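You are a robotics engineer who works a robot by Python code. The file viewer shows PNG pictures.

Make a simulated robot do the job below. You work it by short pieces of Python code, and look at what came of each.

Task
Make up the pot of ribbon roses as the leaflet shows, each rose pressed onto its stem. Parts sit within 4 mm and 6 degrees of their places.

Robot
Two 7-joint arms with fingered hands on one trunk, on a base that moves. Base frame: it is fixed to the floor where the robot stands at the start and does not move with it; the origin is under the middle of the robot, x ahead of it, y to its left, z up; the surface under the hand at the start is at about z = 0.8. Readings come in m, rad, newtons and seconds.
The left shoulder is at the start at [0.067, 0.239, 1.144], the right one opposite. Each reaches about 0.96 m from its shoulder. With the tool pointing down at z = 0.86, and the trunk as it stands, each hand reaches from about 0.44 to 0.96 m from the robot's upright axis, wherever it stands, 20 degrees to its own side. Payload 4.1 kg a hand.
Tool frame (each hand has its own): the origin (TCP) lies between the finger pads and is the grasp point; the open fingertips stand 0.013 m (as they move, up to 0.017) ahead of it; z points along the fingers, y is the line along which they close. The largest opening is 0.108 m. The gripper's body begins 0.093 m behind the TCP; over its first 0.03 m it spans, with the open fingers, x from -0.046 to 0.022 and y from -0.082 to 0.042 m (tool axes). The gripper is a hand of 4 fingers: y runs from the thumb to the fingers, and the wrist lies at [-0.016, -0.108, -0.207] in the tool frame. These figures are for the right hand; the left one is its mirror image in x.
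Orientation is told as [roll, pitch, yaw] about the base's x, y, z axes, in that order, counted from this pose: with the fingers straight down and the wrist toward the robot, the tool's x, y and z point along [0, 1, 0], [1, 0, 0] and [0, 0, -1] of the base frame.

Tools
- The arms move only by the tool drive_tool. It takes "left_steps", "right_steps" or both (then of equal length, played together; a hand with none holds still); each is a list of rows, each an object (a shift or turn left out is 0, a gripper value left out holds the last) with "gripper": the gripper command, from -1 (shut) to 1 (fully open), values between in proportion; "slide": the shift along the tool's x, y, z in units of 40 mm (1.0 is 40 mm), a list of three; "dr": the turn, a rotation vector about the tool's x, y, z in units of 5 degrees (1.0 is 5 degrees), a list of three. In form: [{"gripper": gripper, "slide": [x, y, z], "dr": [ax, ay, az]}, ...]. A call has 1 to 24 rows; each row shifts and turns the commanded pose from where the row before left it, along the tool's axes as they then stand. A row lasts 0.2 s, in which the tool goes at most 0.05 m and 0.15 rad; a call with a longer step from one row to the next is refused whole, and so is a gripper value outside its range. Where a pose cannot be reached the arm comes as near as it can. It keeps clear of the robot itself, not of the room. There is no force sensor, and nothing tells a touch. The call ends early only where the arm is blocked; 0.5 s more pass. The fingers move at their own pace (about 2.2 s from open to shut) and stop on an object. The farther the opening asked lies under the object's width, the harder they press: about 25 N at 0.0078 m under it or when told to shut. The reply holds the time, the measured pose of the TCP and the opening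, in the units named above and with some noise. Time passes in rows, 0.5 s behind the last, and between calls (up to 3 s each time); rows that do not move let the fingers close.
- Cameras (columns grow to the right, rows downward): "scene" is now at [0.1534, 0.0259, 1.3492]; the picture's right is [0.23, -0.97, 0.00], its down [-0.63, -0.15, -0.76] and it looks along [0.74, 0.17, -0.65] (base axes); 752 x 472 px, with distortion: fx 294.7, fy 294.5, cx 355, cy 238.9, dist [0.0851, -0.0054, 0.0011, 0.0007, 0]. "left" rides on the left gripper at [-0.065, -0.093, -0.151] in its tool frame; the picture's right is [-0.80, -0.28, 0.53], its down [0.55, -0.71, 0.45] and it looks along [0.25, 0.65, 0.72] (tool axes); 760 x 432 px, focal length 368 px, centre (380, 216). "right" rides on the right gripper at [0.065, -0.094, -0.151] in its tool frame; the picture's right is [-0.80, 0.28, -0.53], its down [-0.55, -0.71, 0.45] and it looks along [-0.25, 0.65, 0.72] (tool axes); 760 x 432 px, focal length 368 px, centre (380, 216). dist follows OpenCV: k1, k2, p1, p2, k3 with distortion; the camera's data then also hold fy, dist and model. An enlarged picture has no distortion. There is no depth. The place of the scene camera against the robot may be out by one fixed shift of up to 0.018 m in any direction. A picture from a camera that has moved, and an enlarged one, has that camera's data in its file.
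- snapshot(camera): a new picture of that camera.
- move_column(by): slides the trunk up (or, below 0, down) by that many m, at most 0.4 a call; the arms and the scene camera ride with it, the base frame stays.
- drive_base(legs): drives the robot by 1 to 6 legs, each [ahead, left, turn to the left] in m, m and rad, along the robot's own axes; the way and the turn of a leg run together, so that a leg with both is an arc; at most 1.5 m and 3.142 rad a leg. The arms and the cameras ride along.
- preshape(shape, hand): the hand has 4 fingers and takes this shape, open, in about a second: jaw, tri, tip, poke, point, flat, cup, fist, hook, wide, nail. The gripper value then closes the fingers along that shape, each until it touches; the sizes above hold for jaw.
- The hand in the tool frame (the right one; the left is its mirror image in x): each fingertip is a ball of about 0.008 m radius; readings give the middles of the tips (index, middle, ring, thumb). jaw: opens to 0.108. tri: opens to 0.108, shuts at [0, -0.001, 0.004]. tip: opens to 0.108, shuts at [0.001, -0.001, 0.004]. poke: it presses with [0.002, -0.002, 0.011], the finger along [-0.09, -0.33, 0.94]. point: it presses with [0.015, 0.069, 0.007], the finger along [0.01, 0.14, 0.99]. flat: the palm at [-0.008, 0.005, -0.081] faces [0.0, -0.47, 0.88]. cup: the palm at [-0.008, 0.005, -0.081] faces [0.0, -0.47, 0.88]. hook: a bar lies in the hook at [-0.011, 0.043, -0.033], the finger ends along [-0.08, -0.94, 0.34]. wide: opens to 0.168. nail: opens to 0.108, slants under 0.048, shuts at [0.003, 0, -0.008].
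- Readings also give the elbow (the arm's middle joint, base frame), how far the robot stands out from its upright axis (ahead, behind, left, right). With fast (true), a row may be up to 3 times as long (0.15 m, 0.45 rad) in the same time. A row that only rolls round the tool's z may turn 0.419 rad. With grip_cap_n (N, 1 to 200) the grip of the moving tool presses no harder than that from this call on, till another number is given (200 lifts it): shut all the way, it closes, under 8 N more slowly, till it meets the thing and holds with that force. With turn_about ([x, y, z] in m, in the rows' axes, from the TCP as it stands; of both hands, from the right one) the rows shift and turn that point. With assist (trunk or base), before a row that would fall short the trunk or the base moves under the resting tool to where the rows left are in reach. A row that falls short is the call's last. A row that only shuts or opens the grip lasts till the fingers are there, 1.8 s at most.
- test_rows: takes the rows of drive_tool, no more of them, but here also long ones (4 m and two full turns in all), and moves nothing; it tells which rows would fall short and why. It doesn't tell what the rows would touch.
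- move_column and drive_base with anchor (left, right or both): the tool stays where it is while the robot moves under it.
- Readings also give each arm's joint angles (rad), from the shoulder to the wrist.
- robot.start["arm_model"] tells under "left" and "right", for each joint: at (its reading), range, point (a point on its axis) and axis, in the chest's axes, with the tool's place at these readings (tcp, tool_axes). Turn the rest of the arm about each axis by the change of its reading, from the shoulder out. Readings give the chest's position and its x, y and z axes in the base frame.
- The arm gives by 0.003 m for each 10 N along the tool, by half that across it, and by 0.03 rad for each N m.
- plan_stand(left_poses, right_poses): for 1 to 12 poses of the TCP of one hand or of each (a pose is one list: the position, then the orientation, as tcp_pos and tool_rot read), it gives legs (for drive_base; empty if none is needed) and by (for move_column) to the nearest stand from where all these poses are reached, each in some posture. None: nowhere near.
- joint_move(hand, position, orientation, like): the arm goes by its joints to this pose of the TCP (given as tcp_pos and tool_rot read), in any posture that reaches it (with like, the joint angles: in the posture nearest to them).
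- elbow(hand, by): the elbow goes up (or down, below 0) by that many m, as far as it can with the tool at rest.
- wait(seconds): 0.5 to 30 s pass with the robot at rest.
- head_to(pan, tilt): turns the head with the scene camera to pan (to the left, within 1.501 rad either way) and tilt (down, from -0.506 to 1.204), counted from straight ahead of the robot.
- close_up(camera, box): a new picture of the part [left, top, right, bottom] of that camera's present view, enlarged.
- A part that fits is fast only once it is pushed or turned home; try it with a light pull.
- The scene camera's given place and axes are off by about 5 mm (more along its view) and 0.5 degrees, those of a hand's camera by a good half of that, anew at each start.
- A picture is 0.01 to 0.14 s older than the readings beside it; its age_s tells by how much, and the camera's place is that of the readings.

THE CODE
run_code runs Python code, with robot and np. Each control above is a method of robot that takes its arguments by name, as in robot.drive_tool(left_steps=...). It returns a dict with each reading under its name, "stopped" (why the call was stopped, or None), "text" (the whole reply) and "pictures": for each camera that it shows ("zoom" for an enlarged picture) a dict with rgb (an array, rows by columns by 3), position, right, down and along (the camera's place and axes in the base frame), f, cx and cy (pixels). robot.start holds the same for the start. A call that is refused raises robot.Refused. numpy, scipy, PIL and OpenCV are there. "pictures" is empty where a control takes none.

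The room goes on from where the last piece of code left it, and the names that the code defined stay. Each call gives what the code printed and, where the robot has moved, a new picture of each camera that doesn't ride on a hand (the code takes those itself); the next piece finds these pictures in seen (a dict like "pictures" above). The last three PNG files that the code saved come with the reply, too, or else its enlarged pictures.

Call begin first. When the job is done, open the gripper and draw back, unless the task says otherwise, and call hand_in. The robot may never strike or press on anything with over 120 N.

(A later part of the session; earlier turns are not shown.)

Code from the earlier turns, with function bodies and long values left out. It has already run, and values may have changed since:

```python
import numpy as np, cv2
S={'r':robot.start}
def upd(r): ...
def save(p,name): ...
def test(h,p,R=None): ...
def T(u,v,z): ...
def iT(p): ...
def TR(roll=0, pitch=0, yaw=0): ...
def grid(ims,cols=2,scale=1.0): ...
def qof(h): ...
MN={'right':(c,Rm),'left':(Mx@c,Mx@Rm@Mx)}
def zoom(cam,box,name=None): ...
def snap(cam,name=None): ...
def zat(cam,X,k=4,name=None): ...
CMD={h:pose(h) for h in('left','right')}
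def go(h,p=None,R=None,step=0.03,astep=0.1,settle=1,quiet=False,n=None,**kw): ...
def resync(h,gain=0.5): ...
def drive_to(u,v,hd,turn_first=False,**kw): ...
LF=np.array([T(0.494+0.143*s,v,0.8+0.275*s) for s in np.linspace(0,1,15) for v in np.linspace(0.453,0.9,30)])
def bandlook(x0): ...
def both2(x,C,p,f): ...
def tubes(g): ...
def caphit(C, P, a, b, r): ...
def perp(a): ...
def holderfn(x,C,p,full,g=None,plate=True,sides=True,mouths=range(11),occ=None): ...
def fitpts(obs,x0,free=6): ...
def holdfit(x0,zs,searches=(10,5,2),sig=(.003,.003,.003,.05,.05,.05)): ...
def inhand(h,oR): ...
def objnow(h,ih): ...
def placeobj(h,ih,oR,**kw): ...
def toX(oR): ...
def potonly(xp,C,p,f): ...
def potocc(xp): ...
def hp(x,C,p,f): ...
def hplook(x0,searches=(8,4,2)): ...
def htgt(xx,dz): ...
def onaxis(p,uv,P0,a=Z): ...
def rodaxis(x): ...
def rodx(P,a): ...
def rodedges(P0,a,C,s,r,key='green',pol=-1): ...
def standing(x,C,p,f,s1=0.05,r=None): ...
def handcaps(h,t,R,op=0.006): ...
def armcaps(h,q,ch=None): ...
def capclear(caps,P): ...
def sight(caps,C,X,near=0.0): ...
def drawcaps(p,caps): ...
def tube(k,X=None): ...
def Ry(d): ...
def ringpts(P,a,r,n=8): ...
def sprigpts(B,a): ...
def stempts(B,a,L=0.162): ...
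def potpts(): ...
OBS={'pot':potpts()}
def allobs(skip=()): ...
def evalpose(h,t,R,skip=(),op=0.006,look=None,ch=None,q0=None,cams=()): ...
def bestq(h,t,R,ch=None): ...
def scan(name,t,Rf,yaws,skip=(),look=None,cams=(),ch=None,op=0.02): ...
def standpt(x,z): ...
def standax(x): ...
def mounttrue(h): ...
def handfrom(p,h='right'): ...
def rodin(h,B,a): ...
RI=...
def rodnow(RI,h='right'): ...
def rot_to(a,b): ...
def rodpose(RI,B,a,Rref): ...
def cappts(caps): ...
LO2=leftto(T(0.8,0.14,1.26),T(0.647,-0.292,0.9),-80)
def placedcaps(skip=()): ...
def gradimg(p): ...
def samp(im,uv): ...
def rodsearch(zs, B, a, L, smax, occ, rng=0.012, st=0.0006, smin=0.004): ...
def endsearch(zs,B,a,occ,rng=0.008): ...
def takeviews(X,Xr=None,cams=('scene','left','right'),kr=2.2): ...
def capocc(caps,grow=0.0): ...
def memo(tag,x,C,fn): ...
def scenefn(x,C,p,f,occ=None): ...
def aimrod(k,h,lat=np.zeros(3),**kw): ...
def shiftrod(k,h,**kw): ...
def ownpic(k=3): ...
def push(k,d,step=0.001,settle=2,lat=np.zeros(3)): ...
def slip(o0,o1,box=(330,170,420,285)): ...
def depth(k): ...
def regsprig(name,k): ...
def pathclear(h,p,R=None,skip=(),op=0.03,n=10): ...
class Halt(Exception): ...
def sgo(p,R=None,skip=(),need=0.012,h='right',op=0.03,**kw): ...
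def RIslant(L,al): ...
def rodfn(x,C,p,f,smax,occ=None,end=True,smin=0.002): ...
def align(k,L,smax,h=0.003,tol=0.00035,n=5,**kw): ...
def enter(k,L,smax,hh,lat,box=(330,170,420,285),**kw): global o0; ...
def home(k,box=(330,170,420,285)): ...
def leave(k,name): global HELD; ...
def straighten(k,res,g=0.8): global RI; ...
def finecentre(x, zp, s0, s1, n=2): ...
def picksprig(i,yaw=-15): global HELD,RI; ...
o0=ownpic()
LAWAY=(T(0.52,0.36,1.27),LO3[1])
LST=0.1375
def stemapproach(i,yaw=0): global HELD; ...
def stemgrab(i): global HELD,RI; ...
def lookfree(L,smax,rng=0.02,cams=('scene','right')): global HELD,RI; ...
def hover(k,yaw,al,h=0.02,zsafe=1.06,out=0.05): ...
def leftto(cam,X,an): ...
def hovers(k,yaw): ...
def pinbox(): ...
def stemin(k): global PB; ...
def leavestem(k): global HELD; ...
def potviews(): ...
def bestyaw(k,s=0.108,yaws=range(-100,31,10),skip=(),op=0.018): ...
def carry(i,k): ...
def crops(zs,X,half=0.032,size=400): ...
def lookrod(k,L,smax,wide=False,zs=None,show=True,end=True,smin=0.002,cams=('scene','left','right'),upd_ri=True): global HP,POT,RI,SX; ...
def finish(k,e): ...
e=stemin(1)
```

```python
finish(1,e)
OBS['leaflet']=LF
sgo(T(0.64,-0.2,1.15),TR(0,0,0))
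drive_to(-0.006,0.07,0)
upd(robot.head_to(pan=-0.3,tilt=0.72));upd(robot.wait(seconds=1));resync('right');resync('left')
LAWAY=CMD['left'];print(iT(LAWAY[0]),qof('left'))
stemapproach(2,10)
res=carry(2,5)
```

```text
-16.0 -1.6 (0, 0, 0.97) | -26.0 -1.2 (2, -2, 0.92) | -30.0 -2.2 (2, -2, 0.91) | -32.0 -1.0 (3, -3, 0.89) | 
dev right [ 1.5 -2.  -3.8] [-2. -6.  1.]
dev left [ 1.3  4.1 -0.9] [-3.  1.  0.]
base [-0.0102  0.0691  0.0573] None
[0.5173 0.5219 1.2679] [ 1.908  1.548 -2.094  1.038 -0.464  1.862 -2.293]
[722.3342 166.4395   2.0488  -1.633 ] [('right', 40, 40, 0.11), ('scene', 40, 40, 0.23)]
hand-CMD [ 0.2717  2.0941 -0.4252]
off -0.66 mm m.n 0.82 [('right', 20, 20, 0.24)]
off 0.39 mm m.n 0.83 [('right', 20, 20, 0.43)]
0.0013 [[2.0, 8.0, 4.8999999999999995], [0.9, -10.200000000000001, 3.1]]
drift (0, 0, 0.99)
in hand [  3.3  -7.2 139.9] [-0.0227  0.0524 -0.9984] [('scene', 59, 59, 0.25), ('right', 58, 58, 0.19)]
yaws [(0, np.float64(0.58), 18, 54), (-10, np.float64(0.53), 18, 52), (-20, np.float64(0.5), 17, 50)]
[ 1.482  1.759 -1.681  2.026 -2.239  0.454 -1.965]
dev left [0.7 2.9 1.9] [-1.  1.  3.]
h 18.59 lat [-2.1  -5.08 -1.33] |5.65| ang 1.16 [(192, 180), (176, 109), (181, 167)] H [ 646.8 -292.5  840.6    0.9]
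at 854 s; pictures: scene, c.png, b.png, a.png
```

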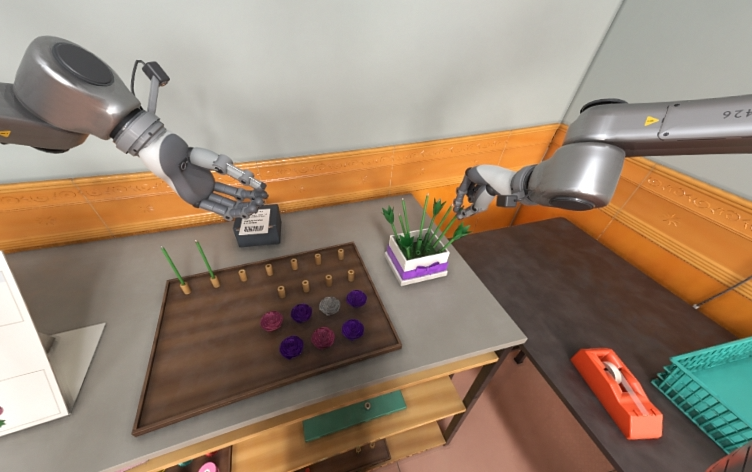

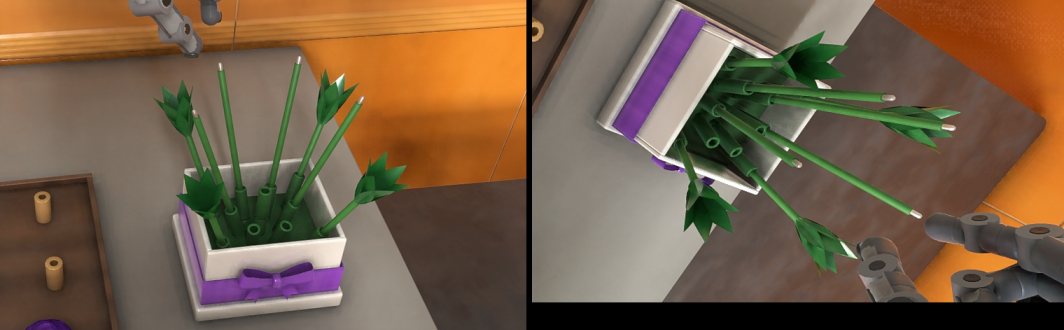

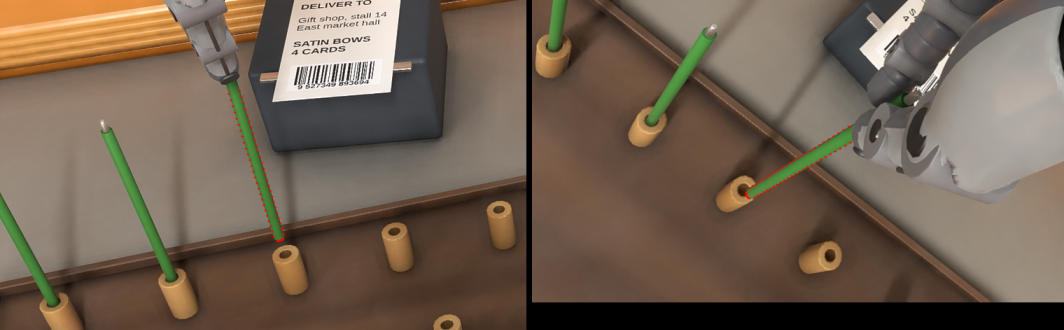

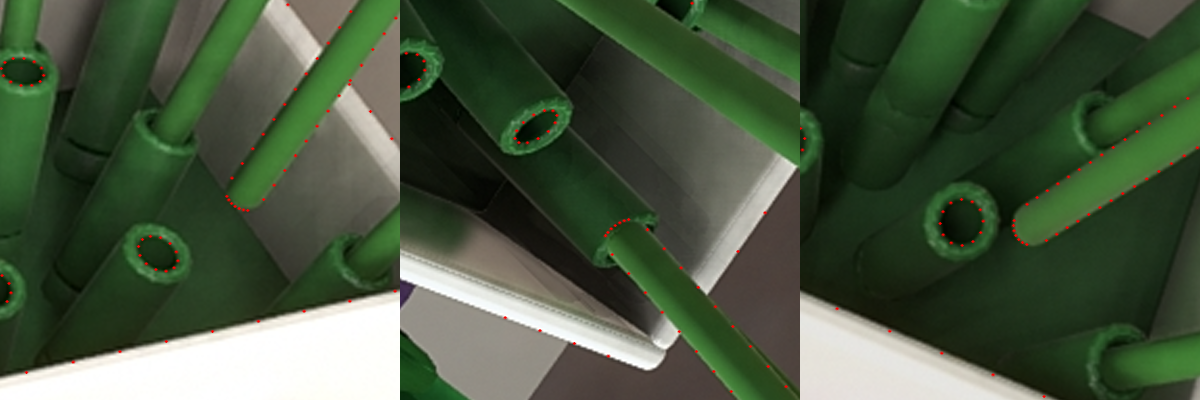

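```python
e=stemin(5)
```

```text
h 5.29 lat [-0.47 -0.27 -0.16] |0.56| ang 0.42 [(184, 172), (172, 105), (171, 155)] H [ 647.1 -292.4  840.6   -0.6]
h 3.72 lat [-0.01  0.89  0.14] |0.90| ang 0.42 [(178, 168), (164, 96), (168, 158)] H [ 647.  -292.5  840.6    0.3]
h 2.89 lat [-6.22 -0.24 -1.69] |6.45| ang 3.38 [(183, 163), (164, 99), (168, 148)] H [ 647.  -292.3  840.6    0.8]
h 2.64 lat [0.91 0.09 0.26] |0.95| ang 2.77 [(180, 166), (164, 104), (170, 146)] H [ 646.8 -292.8  840.7    1. ]
h 2.74 lat [ 0.91 -0.    0.24] |0.94| ang 2.77 [(180, 172), (165, 105), (170, 147)] H [ 646.8 -292.8  840.7    0.4]
h 3.67 lat [-0.84 -0.11 -0.24] |0.87| ang 2.96 [(183, 169), (169, 101), (169, 153)] H [ 646.9 -292.5  840.7   -0.8]
Traceback (most recent call last):
  File "code137", line 1, in <module>
    e=stemin(5)
  File "code128", line 9, in stemin
    e=enter(k,LST,0.1,hh,lat,box=PB)
  File "code108", line 12, in enter
    if np.linalg.norm(lat)>0.0006: raise Halt('not centred')
                                   ^^^^^^^^^^^^^^^^^^^^^^^^^
Halt: not centred
at 862 s; pictures: scene, a.png
```

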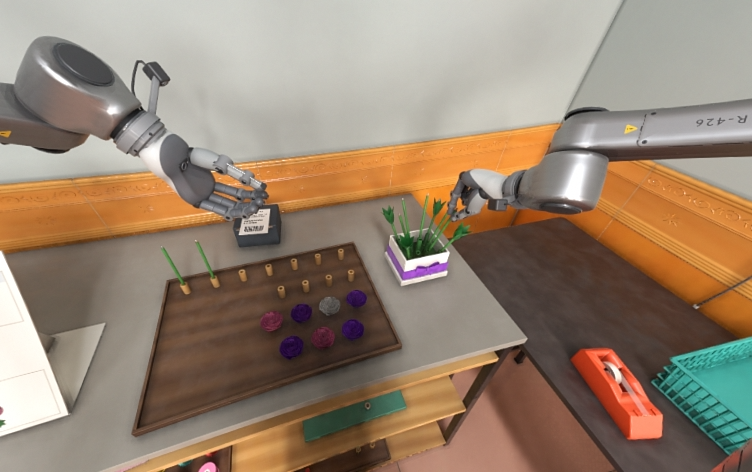

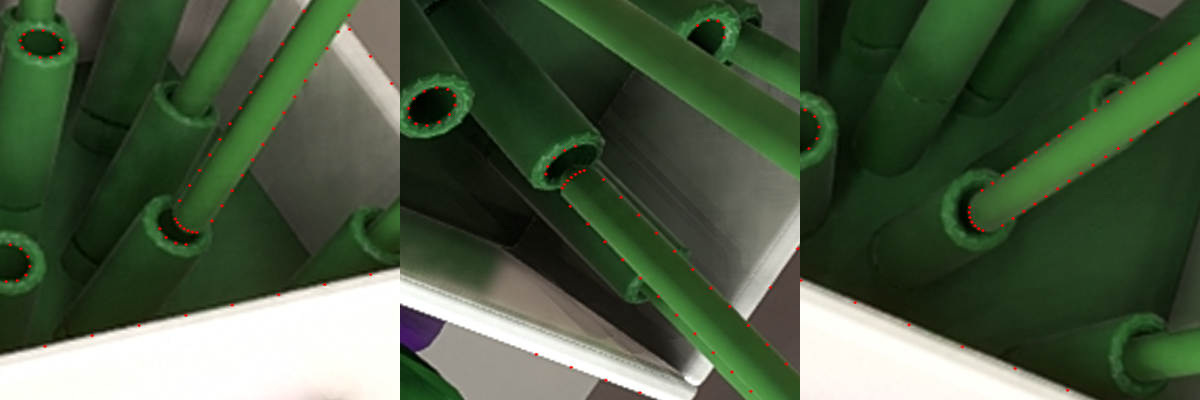

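```python
def align(k,L,smax,h=0.003,tol=0.00035,n=5,**kw):
    for it in range(n):
        M_,at=tube(k);B,a=rodnow(RI)
        R=CMD['right'][1]
        if a@at<np.cos(np.radians(1.2)): R=rot_to(a,at)@R
        p=M_+at*h-R@RI[0]
        go('right',p+at*0.003,R,step=0.003,astep=0.015,settle=1,quiet=True);go('right',p,step=0.001,settle=3,quiet=True)
        hh,lat,B,a=lookrod(k,L,smax,**kw)
        if np.linalg.norm(lat)<tol: break
    return hh,lat
def stemin(k):
    global PB
    hh,lat=align(k,LST,0.1,n=6);PB=pinbox()
    e=enter(k,LST,0.1,hh,lat,box=PB)
    o1=ownpic();ims=[cv2.rectangle(o['rgb'].copy(),PB[:2],PB[2:],(255,255,0))[150:400,250:600] for o in(o0,o1)];save(grid(ims,2),'b.png')
    return e
e=stemin(5)
```

```text
h 2.79 lat [1.09 0.66 0.39] |1.33| ang 0.33 [(182, 165), (164, 100), (170, 133)] H [ 647.  -292.8  840.7    1.2]
h 3.63 lat [-0.49 -0.37 -0.18] |0.64| ang 0.35 [(185, 172), (169, 104), (170, 149)] H [ 647.1 -292.5  840.7    0.7]
h 2.43 lat [ 0.13 -0.    0.04] |0.14| ang 0.37 [(181, 165), (170, 108), (169, 148)] H [ 647.4 -292.4  840.7    1.4]
depth -5.0 dev -2.1 -0.4 slip (0, -1, 0.94)
h -5.28 lat [ 0.41 -0.14  0.09] |0.44| ang 0.16 [(174, 162), (157, 97), (167, 147)] H [ 647.  -292.5  840.8   -3.8]
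at 871 s; pictures: scene, a.png, b.png
```

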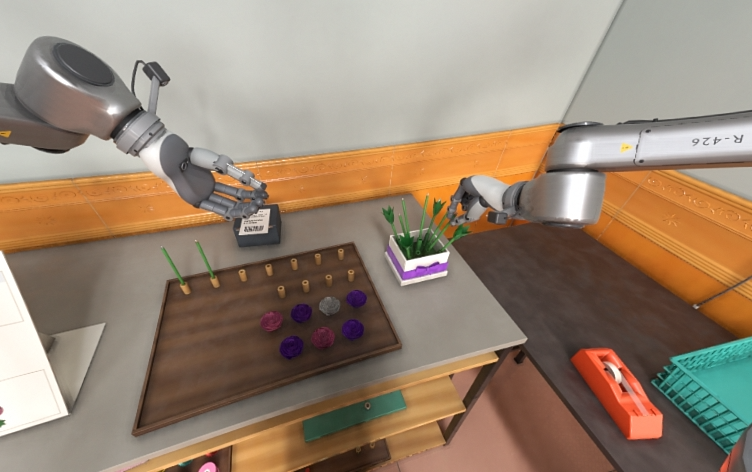

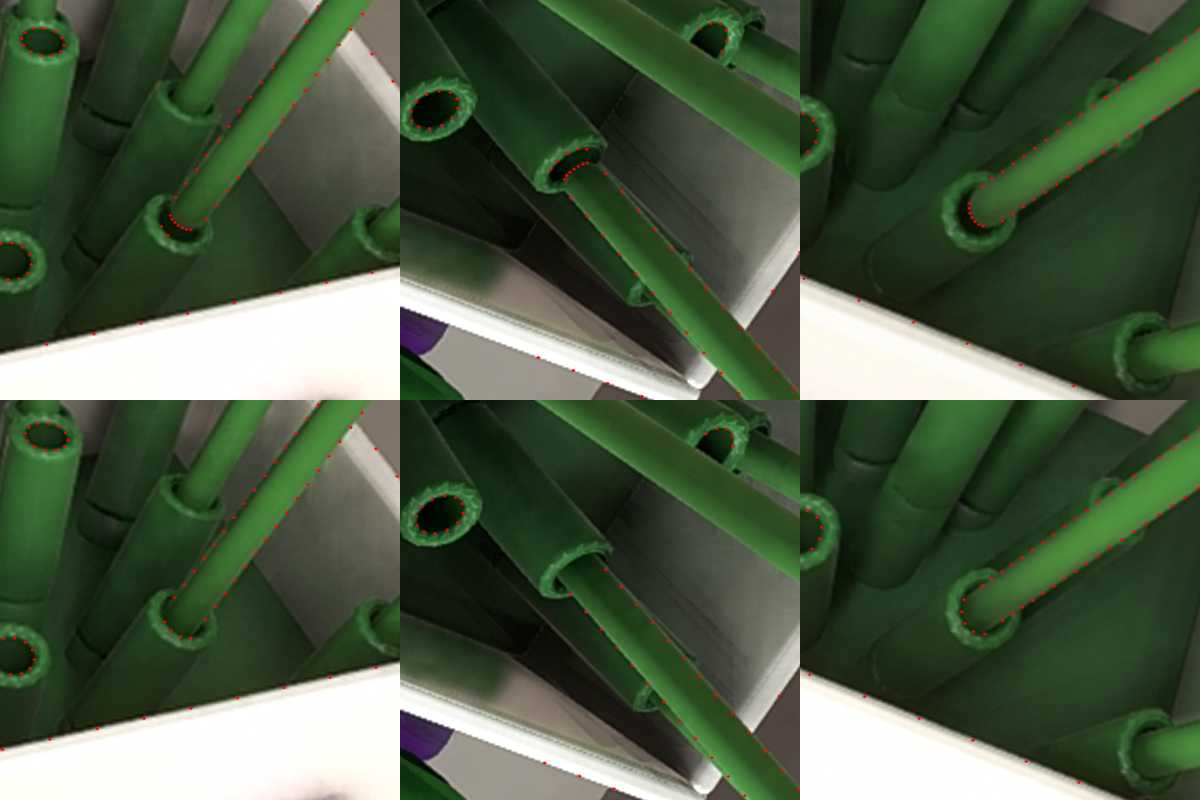

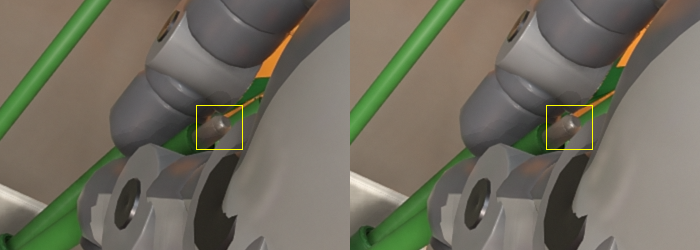

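```python
finish(5,e)
PIN=np.array([0.0018,0.0,0.0035])
stemapproach(1,10)
res=carry(1,6)
```

```text
-16.0 -2.6 (0, -1, 0.85) | -26.0 -1.0 (0, 0, 0.86) | -30.0 -1.6 (0, 0, 0.86) | -32.0 -1.0 (2, -2, 0.85) | 
[721.5938 232.5051   2.3829  -1.2428] [('right', 40, 40, 0.09), ('scene', 40, 40, 0.23)]
hand-CMD [ 1.1952  0.7288 -0.4787]
off -0.07 mm m.n 0.83 [('right', 20, 20, 0.3)]
0.0 [[1.2, 8.5, 4.8], [0.8, -8.6, 3.0]]
drift (0, 0, 1.0)
in hand [  1.4  -6.9 137.9] [-0.0084  0.0532 -0.9985] [('scene', 59, 59, 0.25), ('right', 57, 57, 0.22)]
yaws [(20, np.float64(0.48), 16, 34), (10, np.float64(0.42), 20, 17), (30, np.float64(0.4), 13, 38)]
[ 1.508  1.595 -1.58   2.128 -2.271  0.703 -2.276]
h 17.99 lat [-7.29  0.55 -2.01] |7.59| ang 3.04 [(174, 163), (158, 101), (150, 133)] H [ 647.  -292.6  840.8   -4.2]
at 916 s; pictures: scene, c.png, b.png, a.png
```

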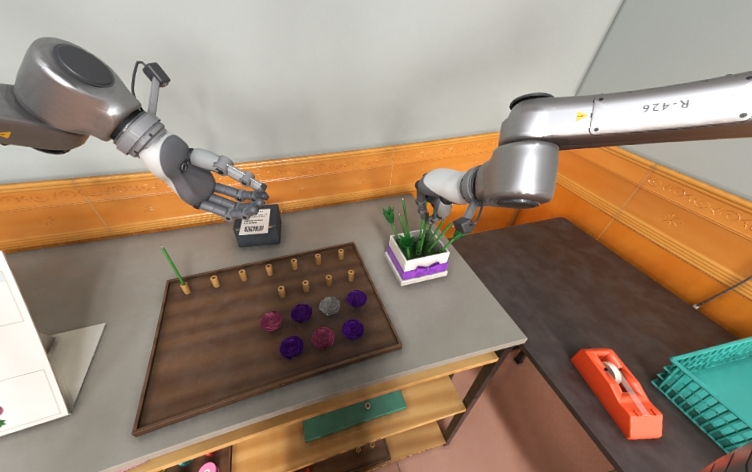

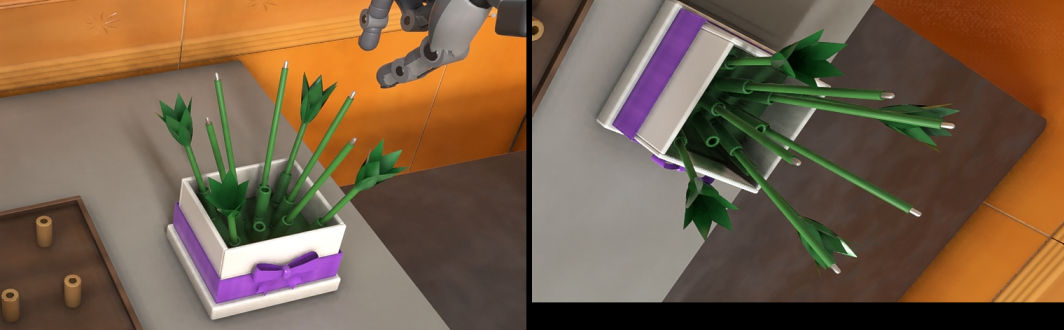

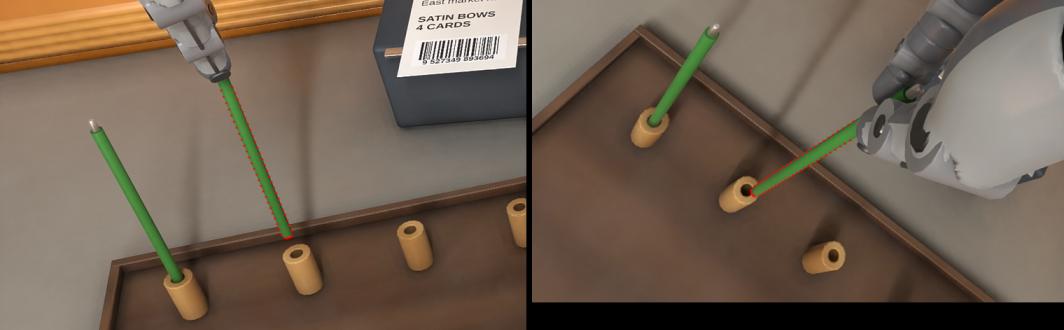

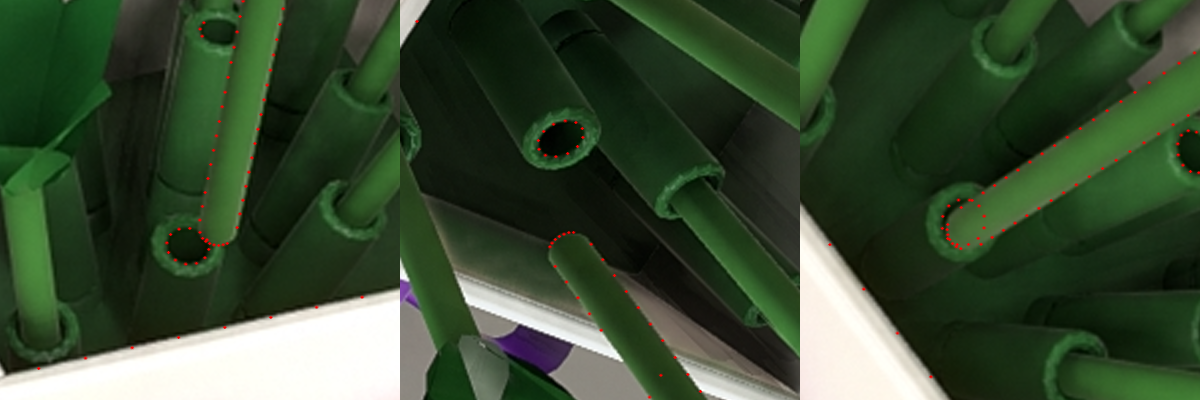

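```python
aimrod(6,0.008,settle=2);res=lookrod(6,LST,0.1)
e=stemin(6)
```

```text
h 7.68 lat [ 0.7   1.45 -0.04] |1.61| ang 0.26 [(166, 158), (160, 109), (144, 129)] H [ 647.4 -292.6  840.8   -1.4]
h 3.50 lat [-0.53  0.31 -0.19] |0.64| ang 0.39 [(165, 157), (150, 104), (141, 127)] H [ 647.1 -293.1  840.8    7. ]
h 2.59 lat [-0.09 -0.14 -0.  ] |0.17| ang 0.37 [(165, 156), (150, 103), (138, 125)] H [ 646.9 -293.1  840.8    6.5]
depth -5.0 dev -2.9 -3.1 slip (0, 0, 0.96)
h -5.13 lat [ 0.05 -0.25  0.05] |0.26| ang 0.26 [(162, 153), (145, 100), (122, 112)] H [ 646.5 -293.   840.7    4.3]
at 926 s; pictures: scene, a.png, b.png
```

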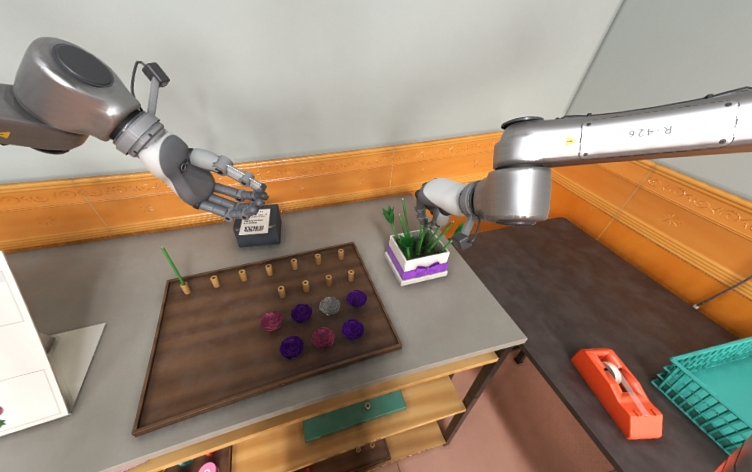

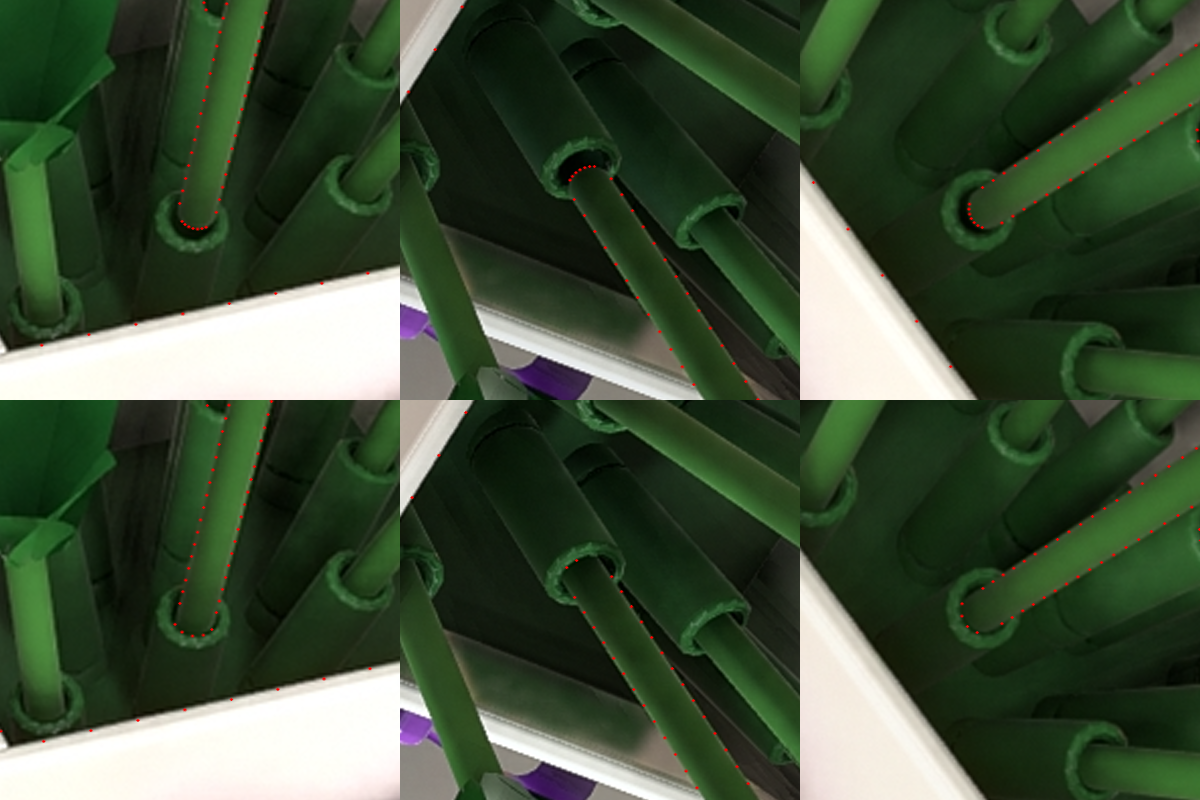

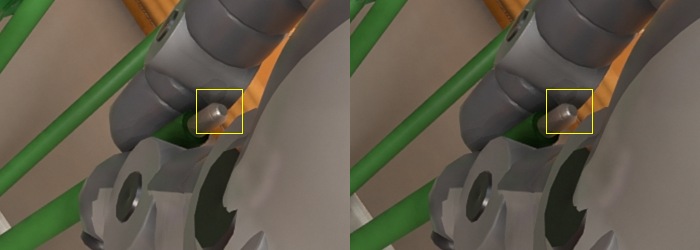

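```python
finish(6,e)
M_,a=tube(0)
for v in(0.12,0.07,0.0,-0.05,-0.09): print('scene',v,[round(sight(placedcaps(),T(0.144,v-0.027,1.41),M_+a*s)*1000) for s in(0,0.015,0.04)])
for u in(0.5,0.56,0.62,0.68,0.74,0.8): print('left',u,[round(sight(placedcaps(),T(u,0.15,1.27),M_+a*s)*1000) for s in(0,0.015,0.04)])
for y in range(-60,31,15):
    R=TR(0,0,y);C=M_+a*0.14+R@MN['right'][0];print('own',y,[round(sight(placedcaps(),C,M_+a*s)*1000) for s in(0,0.015,0.04)])
stemapproach(0,15)
```

```text
-16.0 -2.6 (0, 0, 0.87) | -26.0 -2.8 (0, 0, 0.83) | -30.0 -1.3 (0, 0, 0.85) | -32.0 -0.5 (1, -1, 0.84) | 
dev right [ 1.5 -0.4 -2.8] [-2. -1.  2.]
scene 0.12 [3, 4, 5]
scene 0.07 [0, 1, 1]
scene 0.0 [-2, -1, -1]
scene -0.05 [2, 3, 4]
scene -0.09 [6, 7, 8]
left 0.5 [11, 13, 15]
left 0.56 [6, 7, 8]
left 0.62 [0, 0, 0]
left 0.68 [0, 0, 1]
left 0.74 [6, 7, 9]
left 0.8 [11, 13, 16]
own -60 [22, 26, 32]
own -45 [23, 27, 33]
own -30 [30, 33, 38]
own -15 [27, 30, 35]
own 0 [22, 25, 32]
own 15 [23, 26, 32]
own 30 [29, 32, 37]
dev right [ 0.8  2.7 -1.6] [-0. -1. -1.]
[719.6036 298.1307   2.3471  -1.1056] [('right', 40, 40, 0.09), ('scene', 40, 40, 0.22)]
hand-CMD [ 0.1317 -0.5172 -1.4163]
off 0.08 mm m.n 0.82 [('right', 20, 20, 0.16)]
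at 950 s; pictures: scene, c.png, a.png, b.png
```

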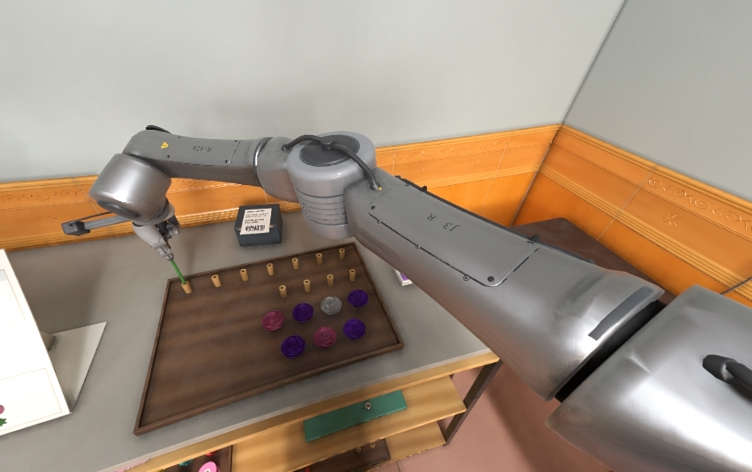

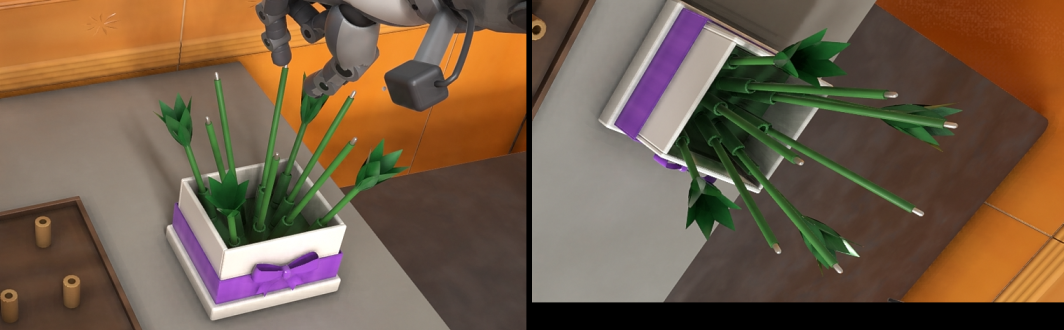

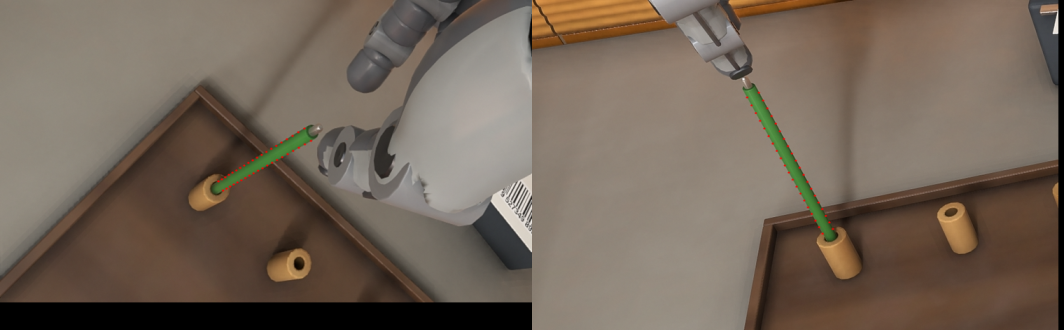

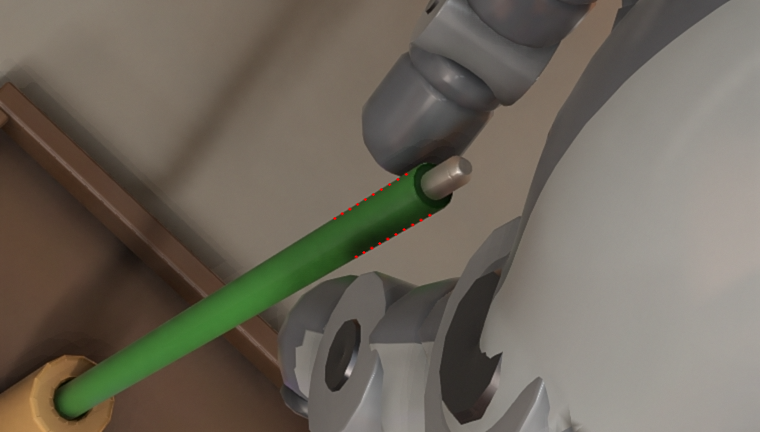

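```python
stemgrab(0);lookfree(LST,0.11)
sgo(T(0.68,0.27,1.1),step=0.025,settle=0);sgo(T(0.66,0.0,1.17),TR(0,0,-10),step=0.025)
drive_to(-0.006,-0.095,0)
upd(robot.head_to(pan=-0.15,tilt=0.72));upd(robot.wait(seconds=1));resync('right');resync('left');LAWAY=CMD['left']
hover(0,-25,0,h=0.02,zsafe=1.17,out=0.1)
print(test('left',*LO2).split('\n')[0]);go('left',*LO2,settle=3)
res=lookrod(0,LST,0.1,True)
save(grid([z['rgb'] for z in S['zs']],2,0.7),'c.png')
```

```text
0.0029 [[0.7, 7.8, 4.0], [1.3, -9.799999999999999, 3.6]]
drift (2, -6, 0.98)
in hand [  1.2  -6.4 139.6] [ 0.006   0.0476 -0.9988] [('scene', 59, 59, 0.2), ('right', 58, 58, 0.26)]
base [-0.001  -0.0962  0.1719] None
[ 1.663  1.077 -1.491  1.813 -2.023  1.403 -1.545]
every row is in reach
h 19.19 lat [-2.74  1.37  0.  ] |3.07| ang 1.31 [(174, 149), (176, 105), (161, 144)] H [ 646.1 -292.6  840.7   13.4]
at 977 s; pictures: scene, b.png, a.png, c.png
```

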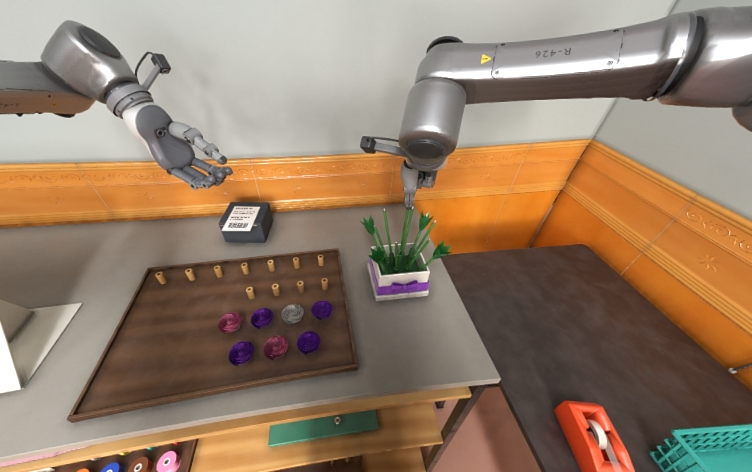

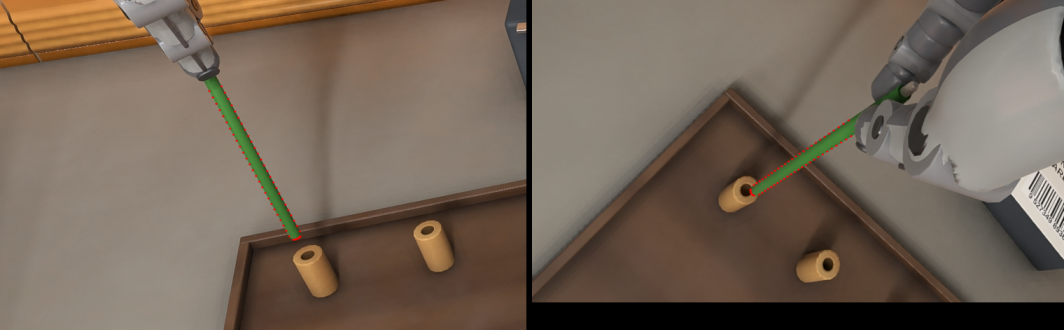

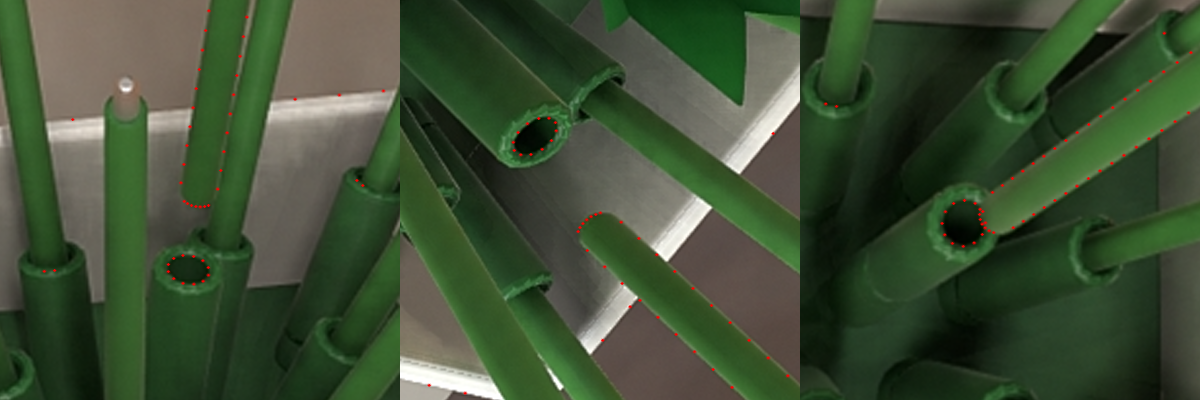

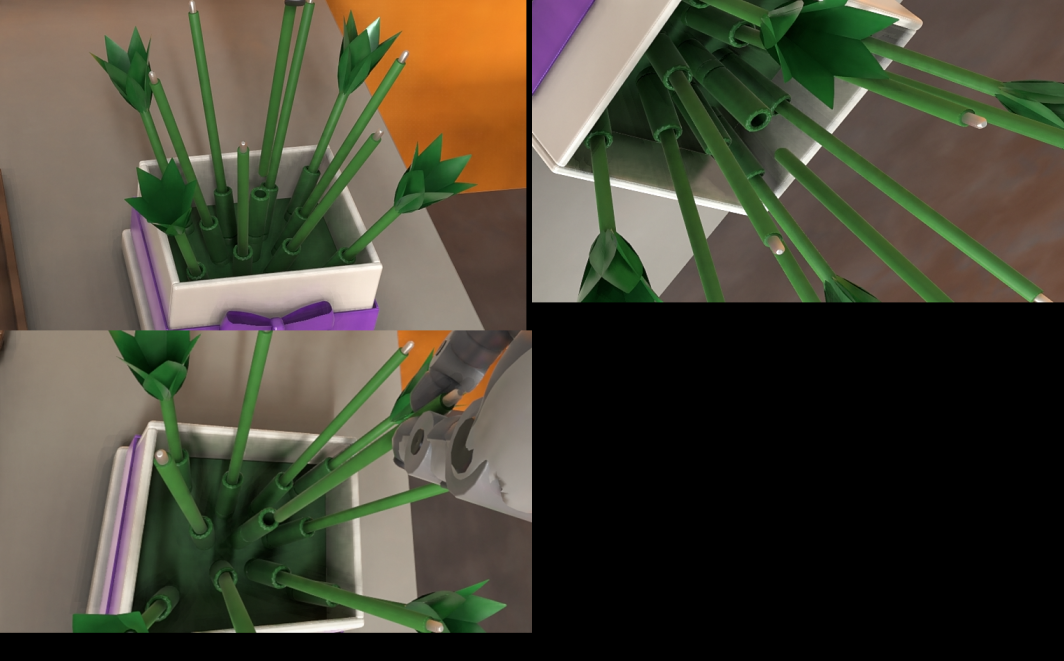

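```python
aimrod(0,0.008,settle=2); lookrod(0,LST,0.1); e=stemin(0)
```

```text
h 9.16 lat [-0.08  1.52  0.  ] |1.52| ang 0.11 [(164, 137), (172, 115), (148, 120)] H [ 646.8 -292.7  840.6    9.9]
h 2.74 lat [-0.48  0.22  0.  ] |0.53| ang 0.10 [(157, 130), (160, 108), (144, 117)] H [ 646.8 -292.7  840.6    9.9]
h 3.17 lat [ 0.62 -0.13  0.  ] |0.64| ang 0.08 [(152, 128), (160, 107), (143, 115)] H [ 646.8 -292.7  840.6    9.9]
h 4.24 lat [-3.03  1.62  0.  ] |3.43| ang 0.36 [(151, 118), (161, 102), (143, 96)] H [ 646.8 -292.7  840.6    9.9]
h 3.76 lat [ 1.39 -0.39  0.  ] |1.45| ang 0.25 [(155, 121), (162, 102), (140, 99)] H [ 646.8 -292.7  840.6    9.9]
h 4.35 lat [0.34 0.74 0.  ] |0.81| ang 0.60 [(155, 123), (162, 99), (141, 99)] H [ 646.8 -292.7  840.6    9.9]
h 4.88 lat [ 0.15 -0.59  0.  ] |0.61| ang 0.18 [(155, 124), (162, 96), (141, 93)] H [ 646.8 -292.7  840.6    9.9]
Traceback (most recent call last):
  File "code144", line 1, in <module>
    aimrod(0,0.008,settle=2); lookrod(0,LST,0.1); e=stemin(0)
                                                    ~~~~~~^^^
  File "code138", line 15, in stemin
    e=enter(k,LST,0.1,hh,lat,box=PB)
  File "code108", line 12, in enter
    if np.linalg.norm(lat)>0.0006: raise Halt('not centred')
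                                   ^^^^^^^^^^^^^^^^^^^^^^^^^
Halt: not centred
at 991 s; pictures: scene, a.png
```

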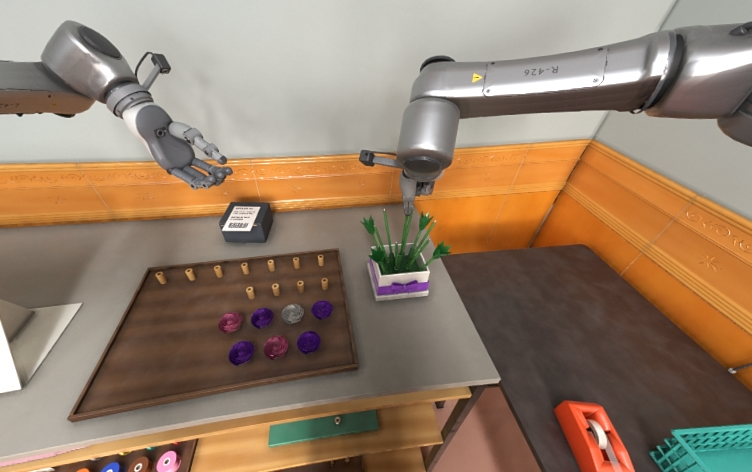

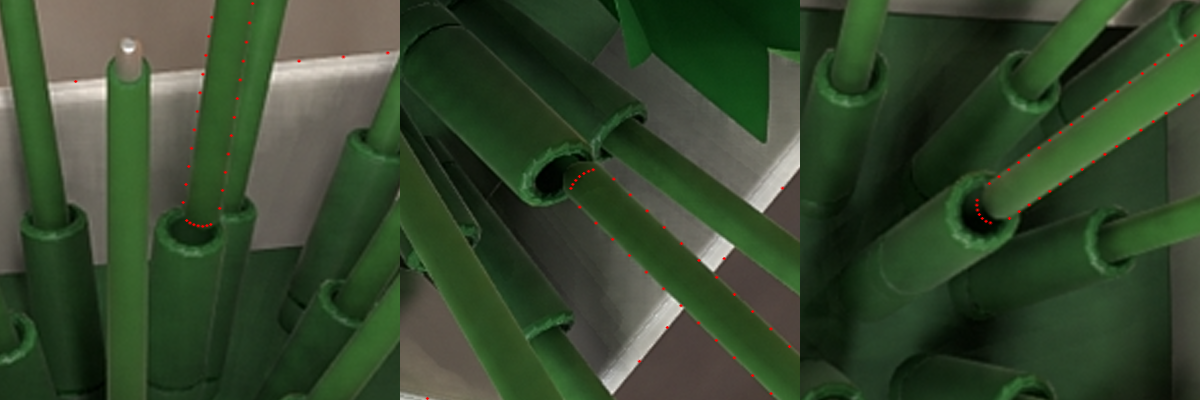

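```python
print(S['r'].keys() if isinstance(S['r'],dict) else '')
print(qof('right'))
hh,lat,B,a=lookrod(0,LST,0.1)
if np.linalg.norm(lat)>0.0006:
    hh,lat=align(0,LST,0.1,n=4,tol=0.0005)
PB=pinbox();e=enter(0,LST,0.1,hh,lat,box=PB)
```

```text
dict_keys(['stopped', 'text', 'time', 'left_tcp_pos', 'left_tool_rot', 'left_opening', 'left_shape', 'left_fingertips', 'left_joint angles', 'left_elbow', 'right_tcp_pos', 'right_tool_rot', 'right_opening', 'right_shape', 'right_fingertips', 'right_joint angles', 'right_elbow', "right joints allow a turn about the tool's z of", 'trunk travel left (down, up)', 'robot x, y, heading', 'stands out', 'chest position', 'chest axes', 'head pan, tilt', 'pictures'])
[ 1.642  1.063 -1.501  1.826 -2.072  1.403 -1.51 ]
h 3.30 lat [-0.37 -0.18  0.  ] |0.41| ang 0.18 [(162, 120), (170, 106), (145, 106)] H [ 647.2 -292.8  840.6    9.9]
depth -5.0 dev 0.3 -2.0 slip (44, -9, 0.56)
h -5.13 lat [-6.7  -4.72  0.  ] |8.19| ang 2.61 [(156, 103), (158, 49), (145, 73)] H [ 646.8 -292.4  840.7   22.5]
at 994 s; pictures: scene, a.png
```

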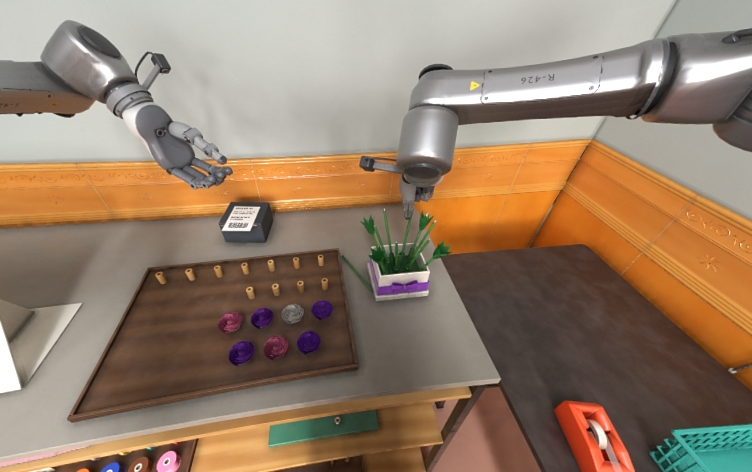

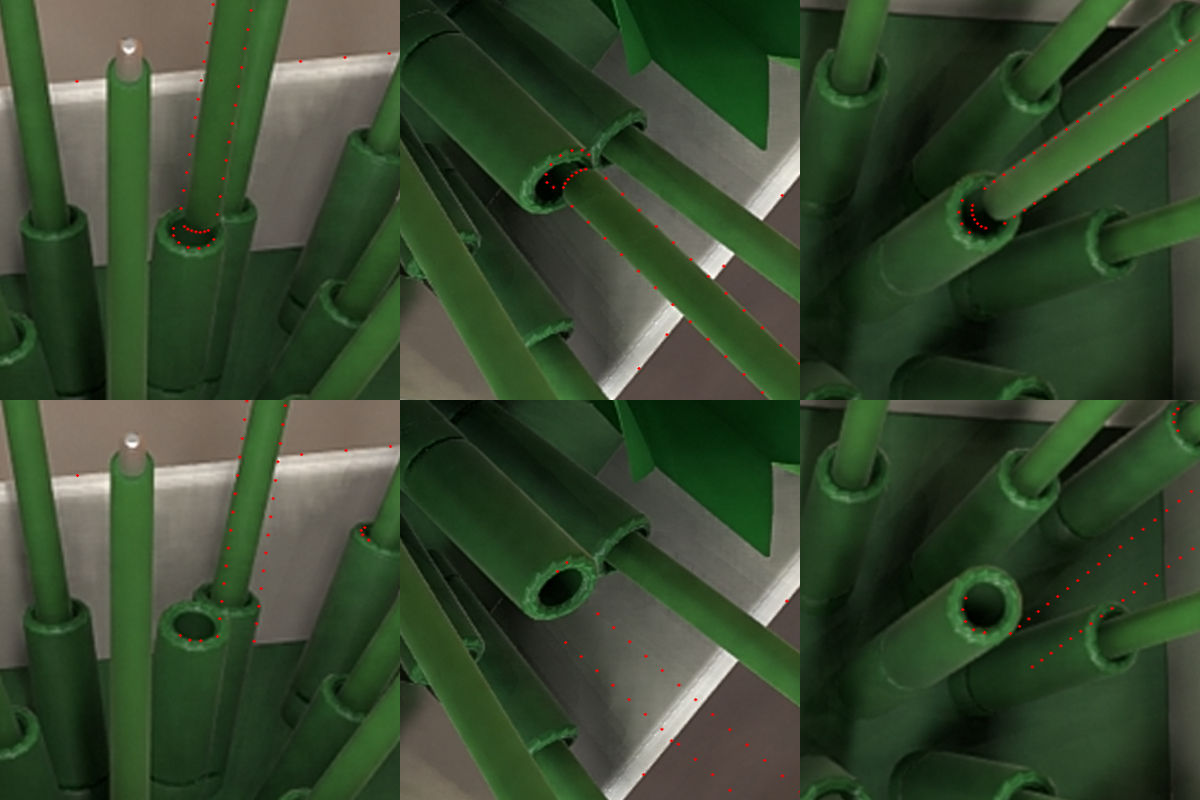

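```python
HELD=[]
print(S['r']['right_opening'],qof('right'))
z1=zoom('scene',[320,200,460,310],'a.png')
z2=snap('left','b.png');z3=snap('right','c.png')
```

```text
0.0 [ 1.63   1.059 -1.506  1.831 -2.087  1.398 -1.496]
at 995 s; pictures: a.png, b.png, c.png
```

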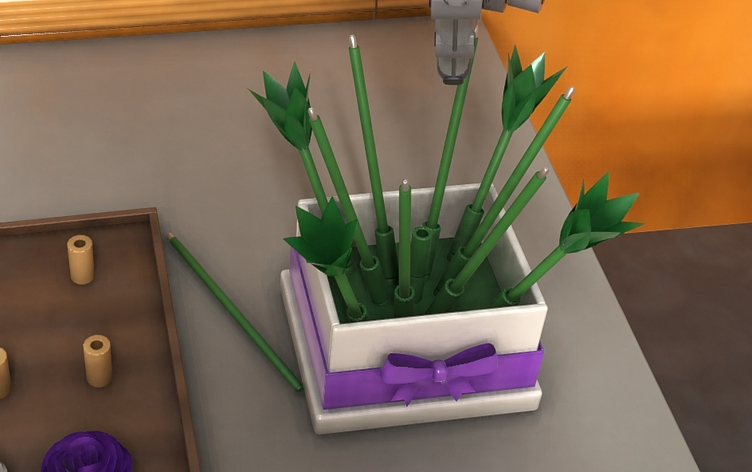

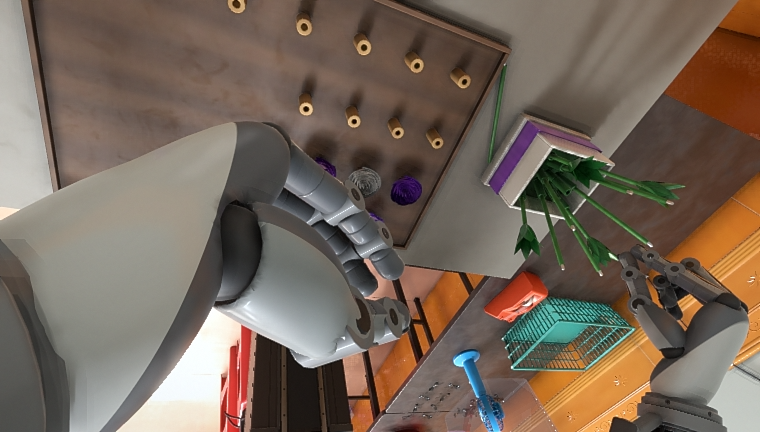

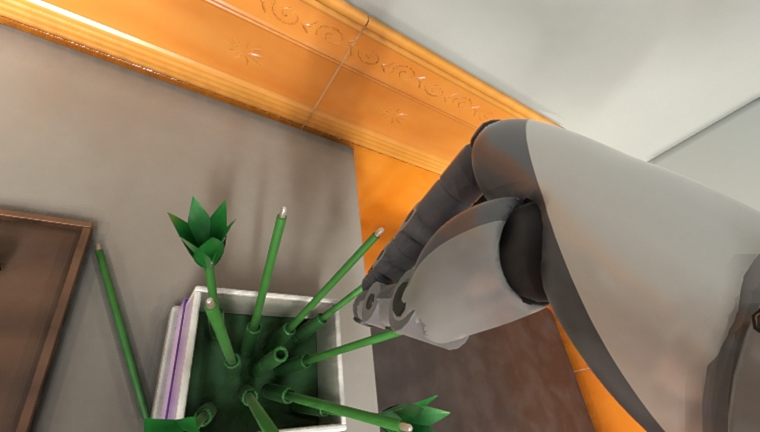

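```python
Xs=T(0.69,-0.2,0.803)
zs=[zat('scene',Xs,6),zat('left',Xs,3.2),zat('right',Xs,1.8)]
for z,n in zip(zs,'abc'): save(z,n+'.png')
```

```text
at 995 s; pictures: a.png, b.png, c.png
```

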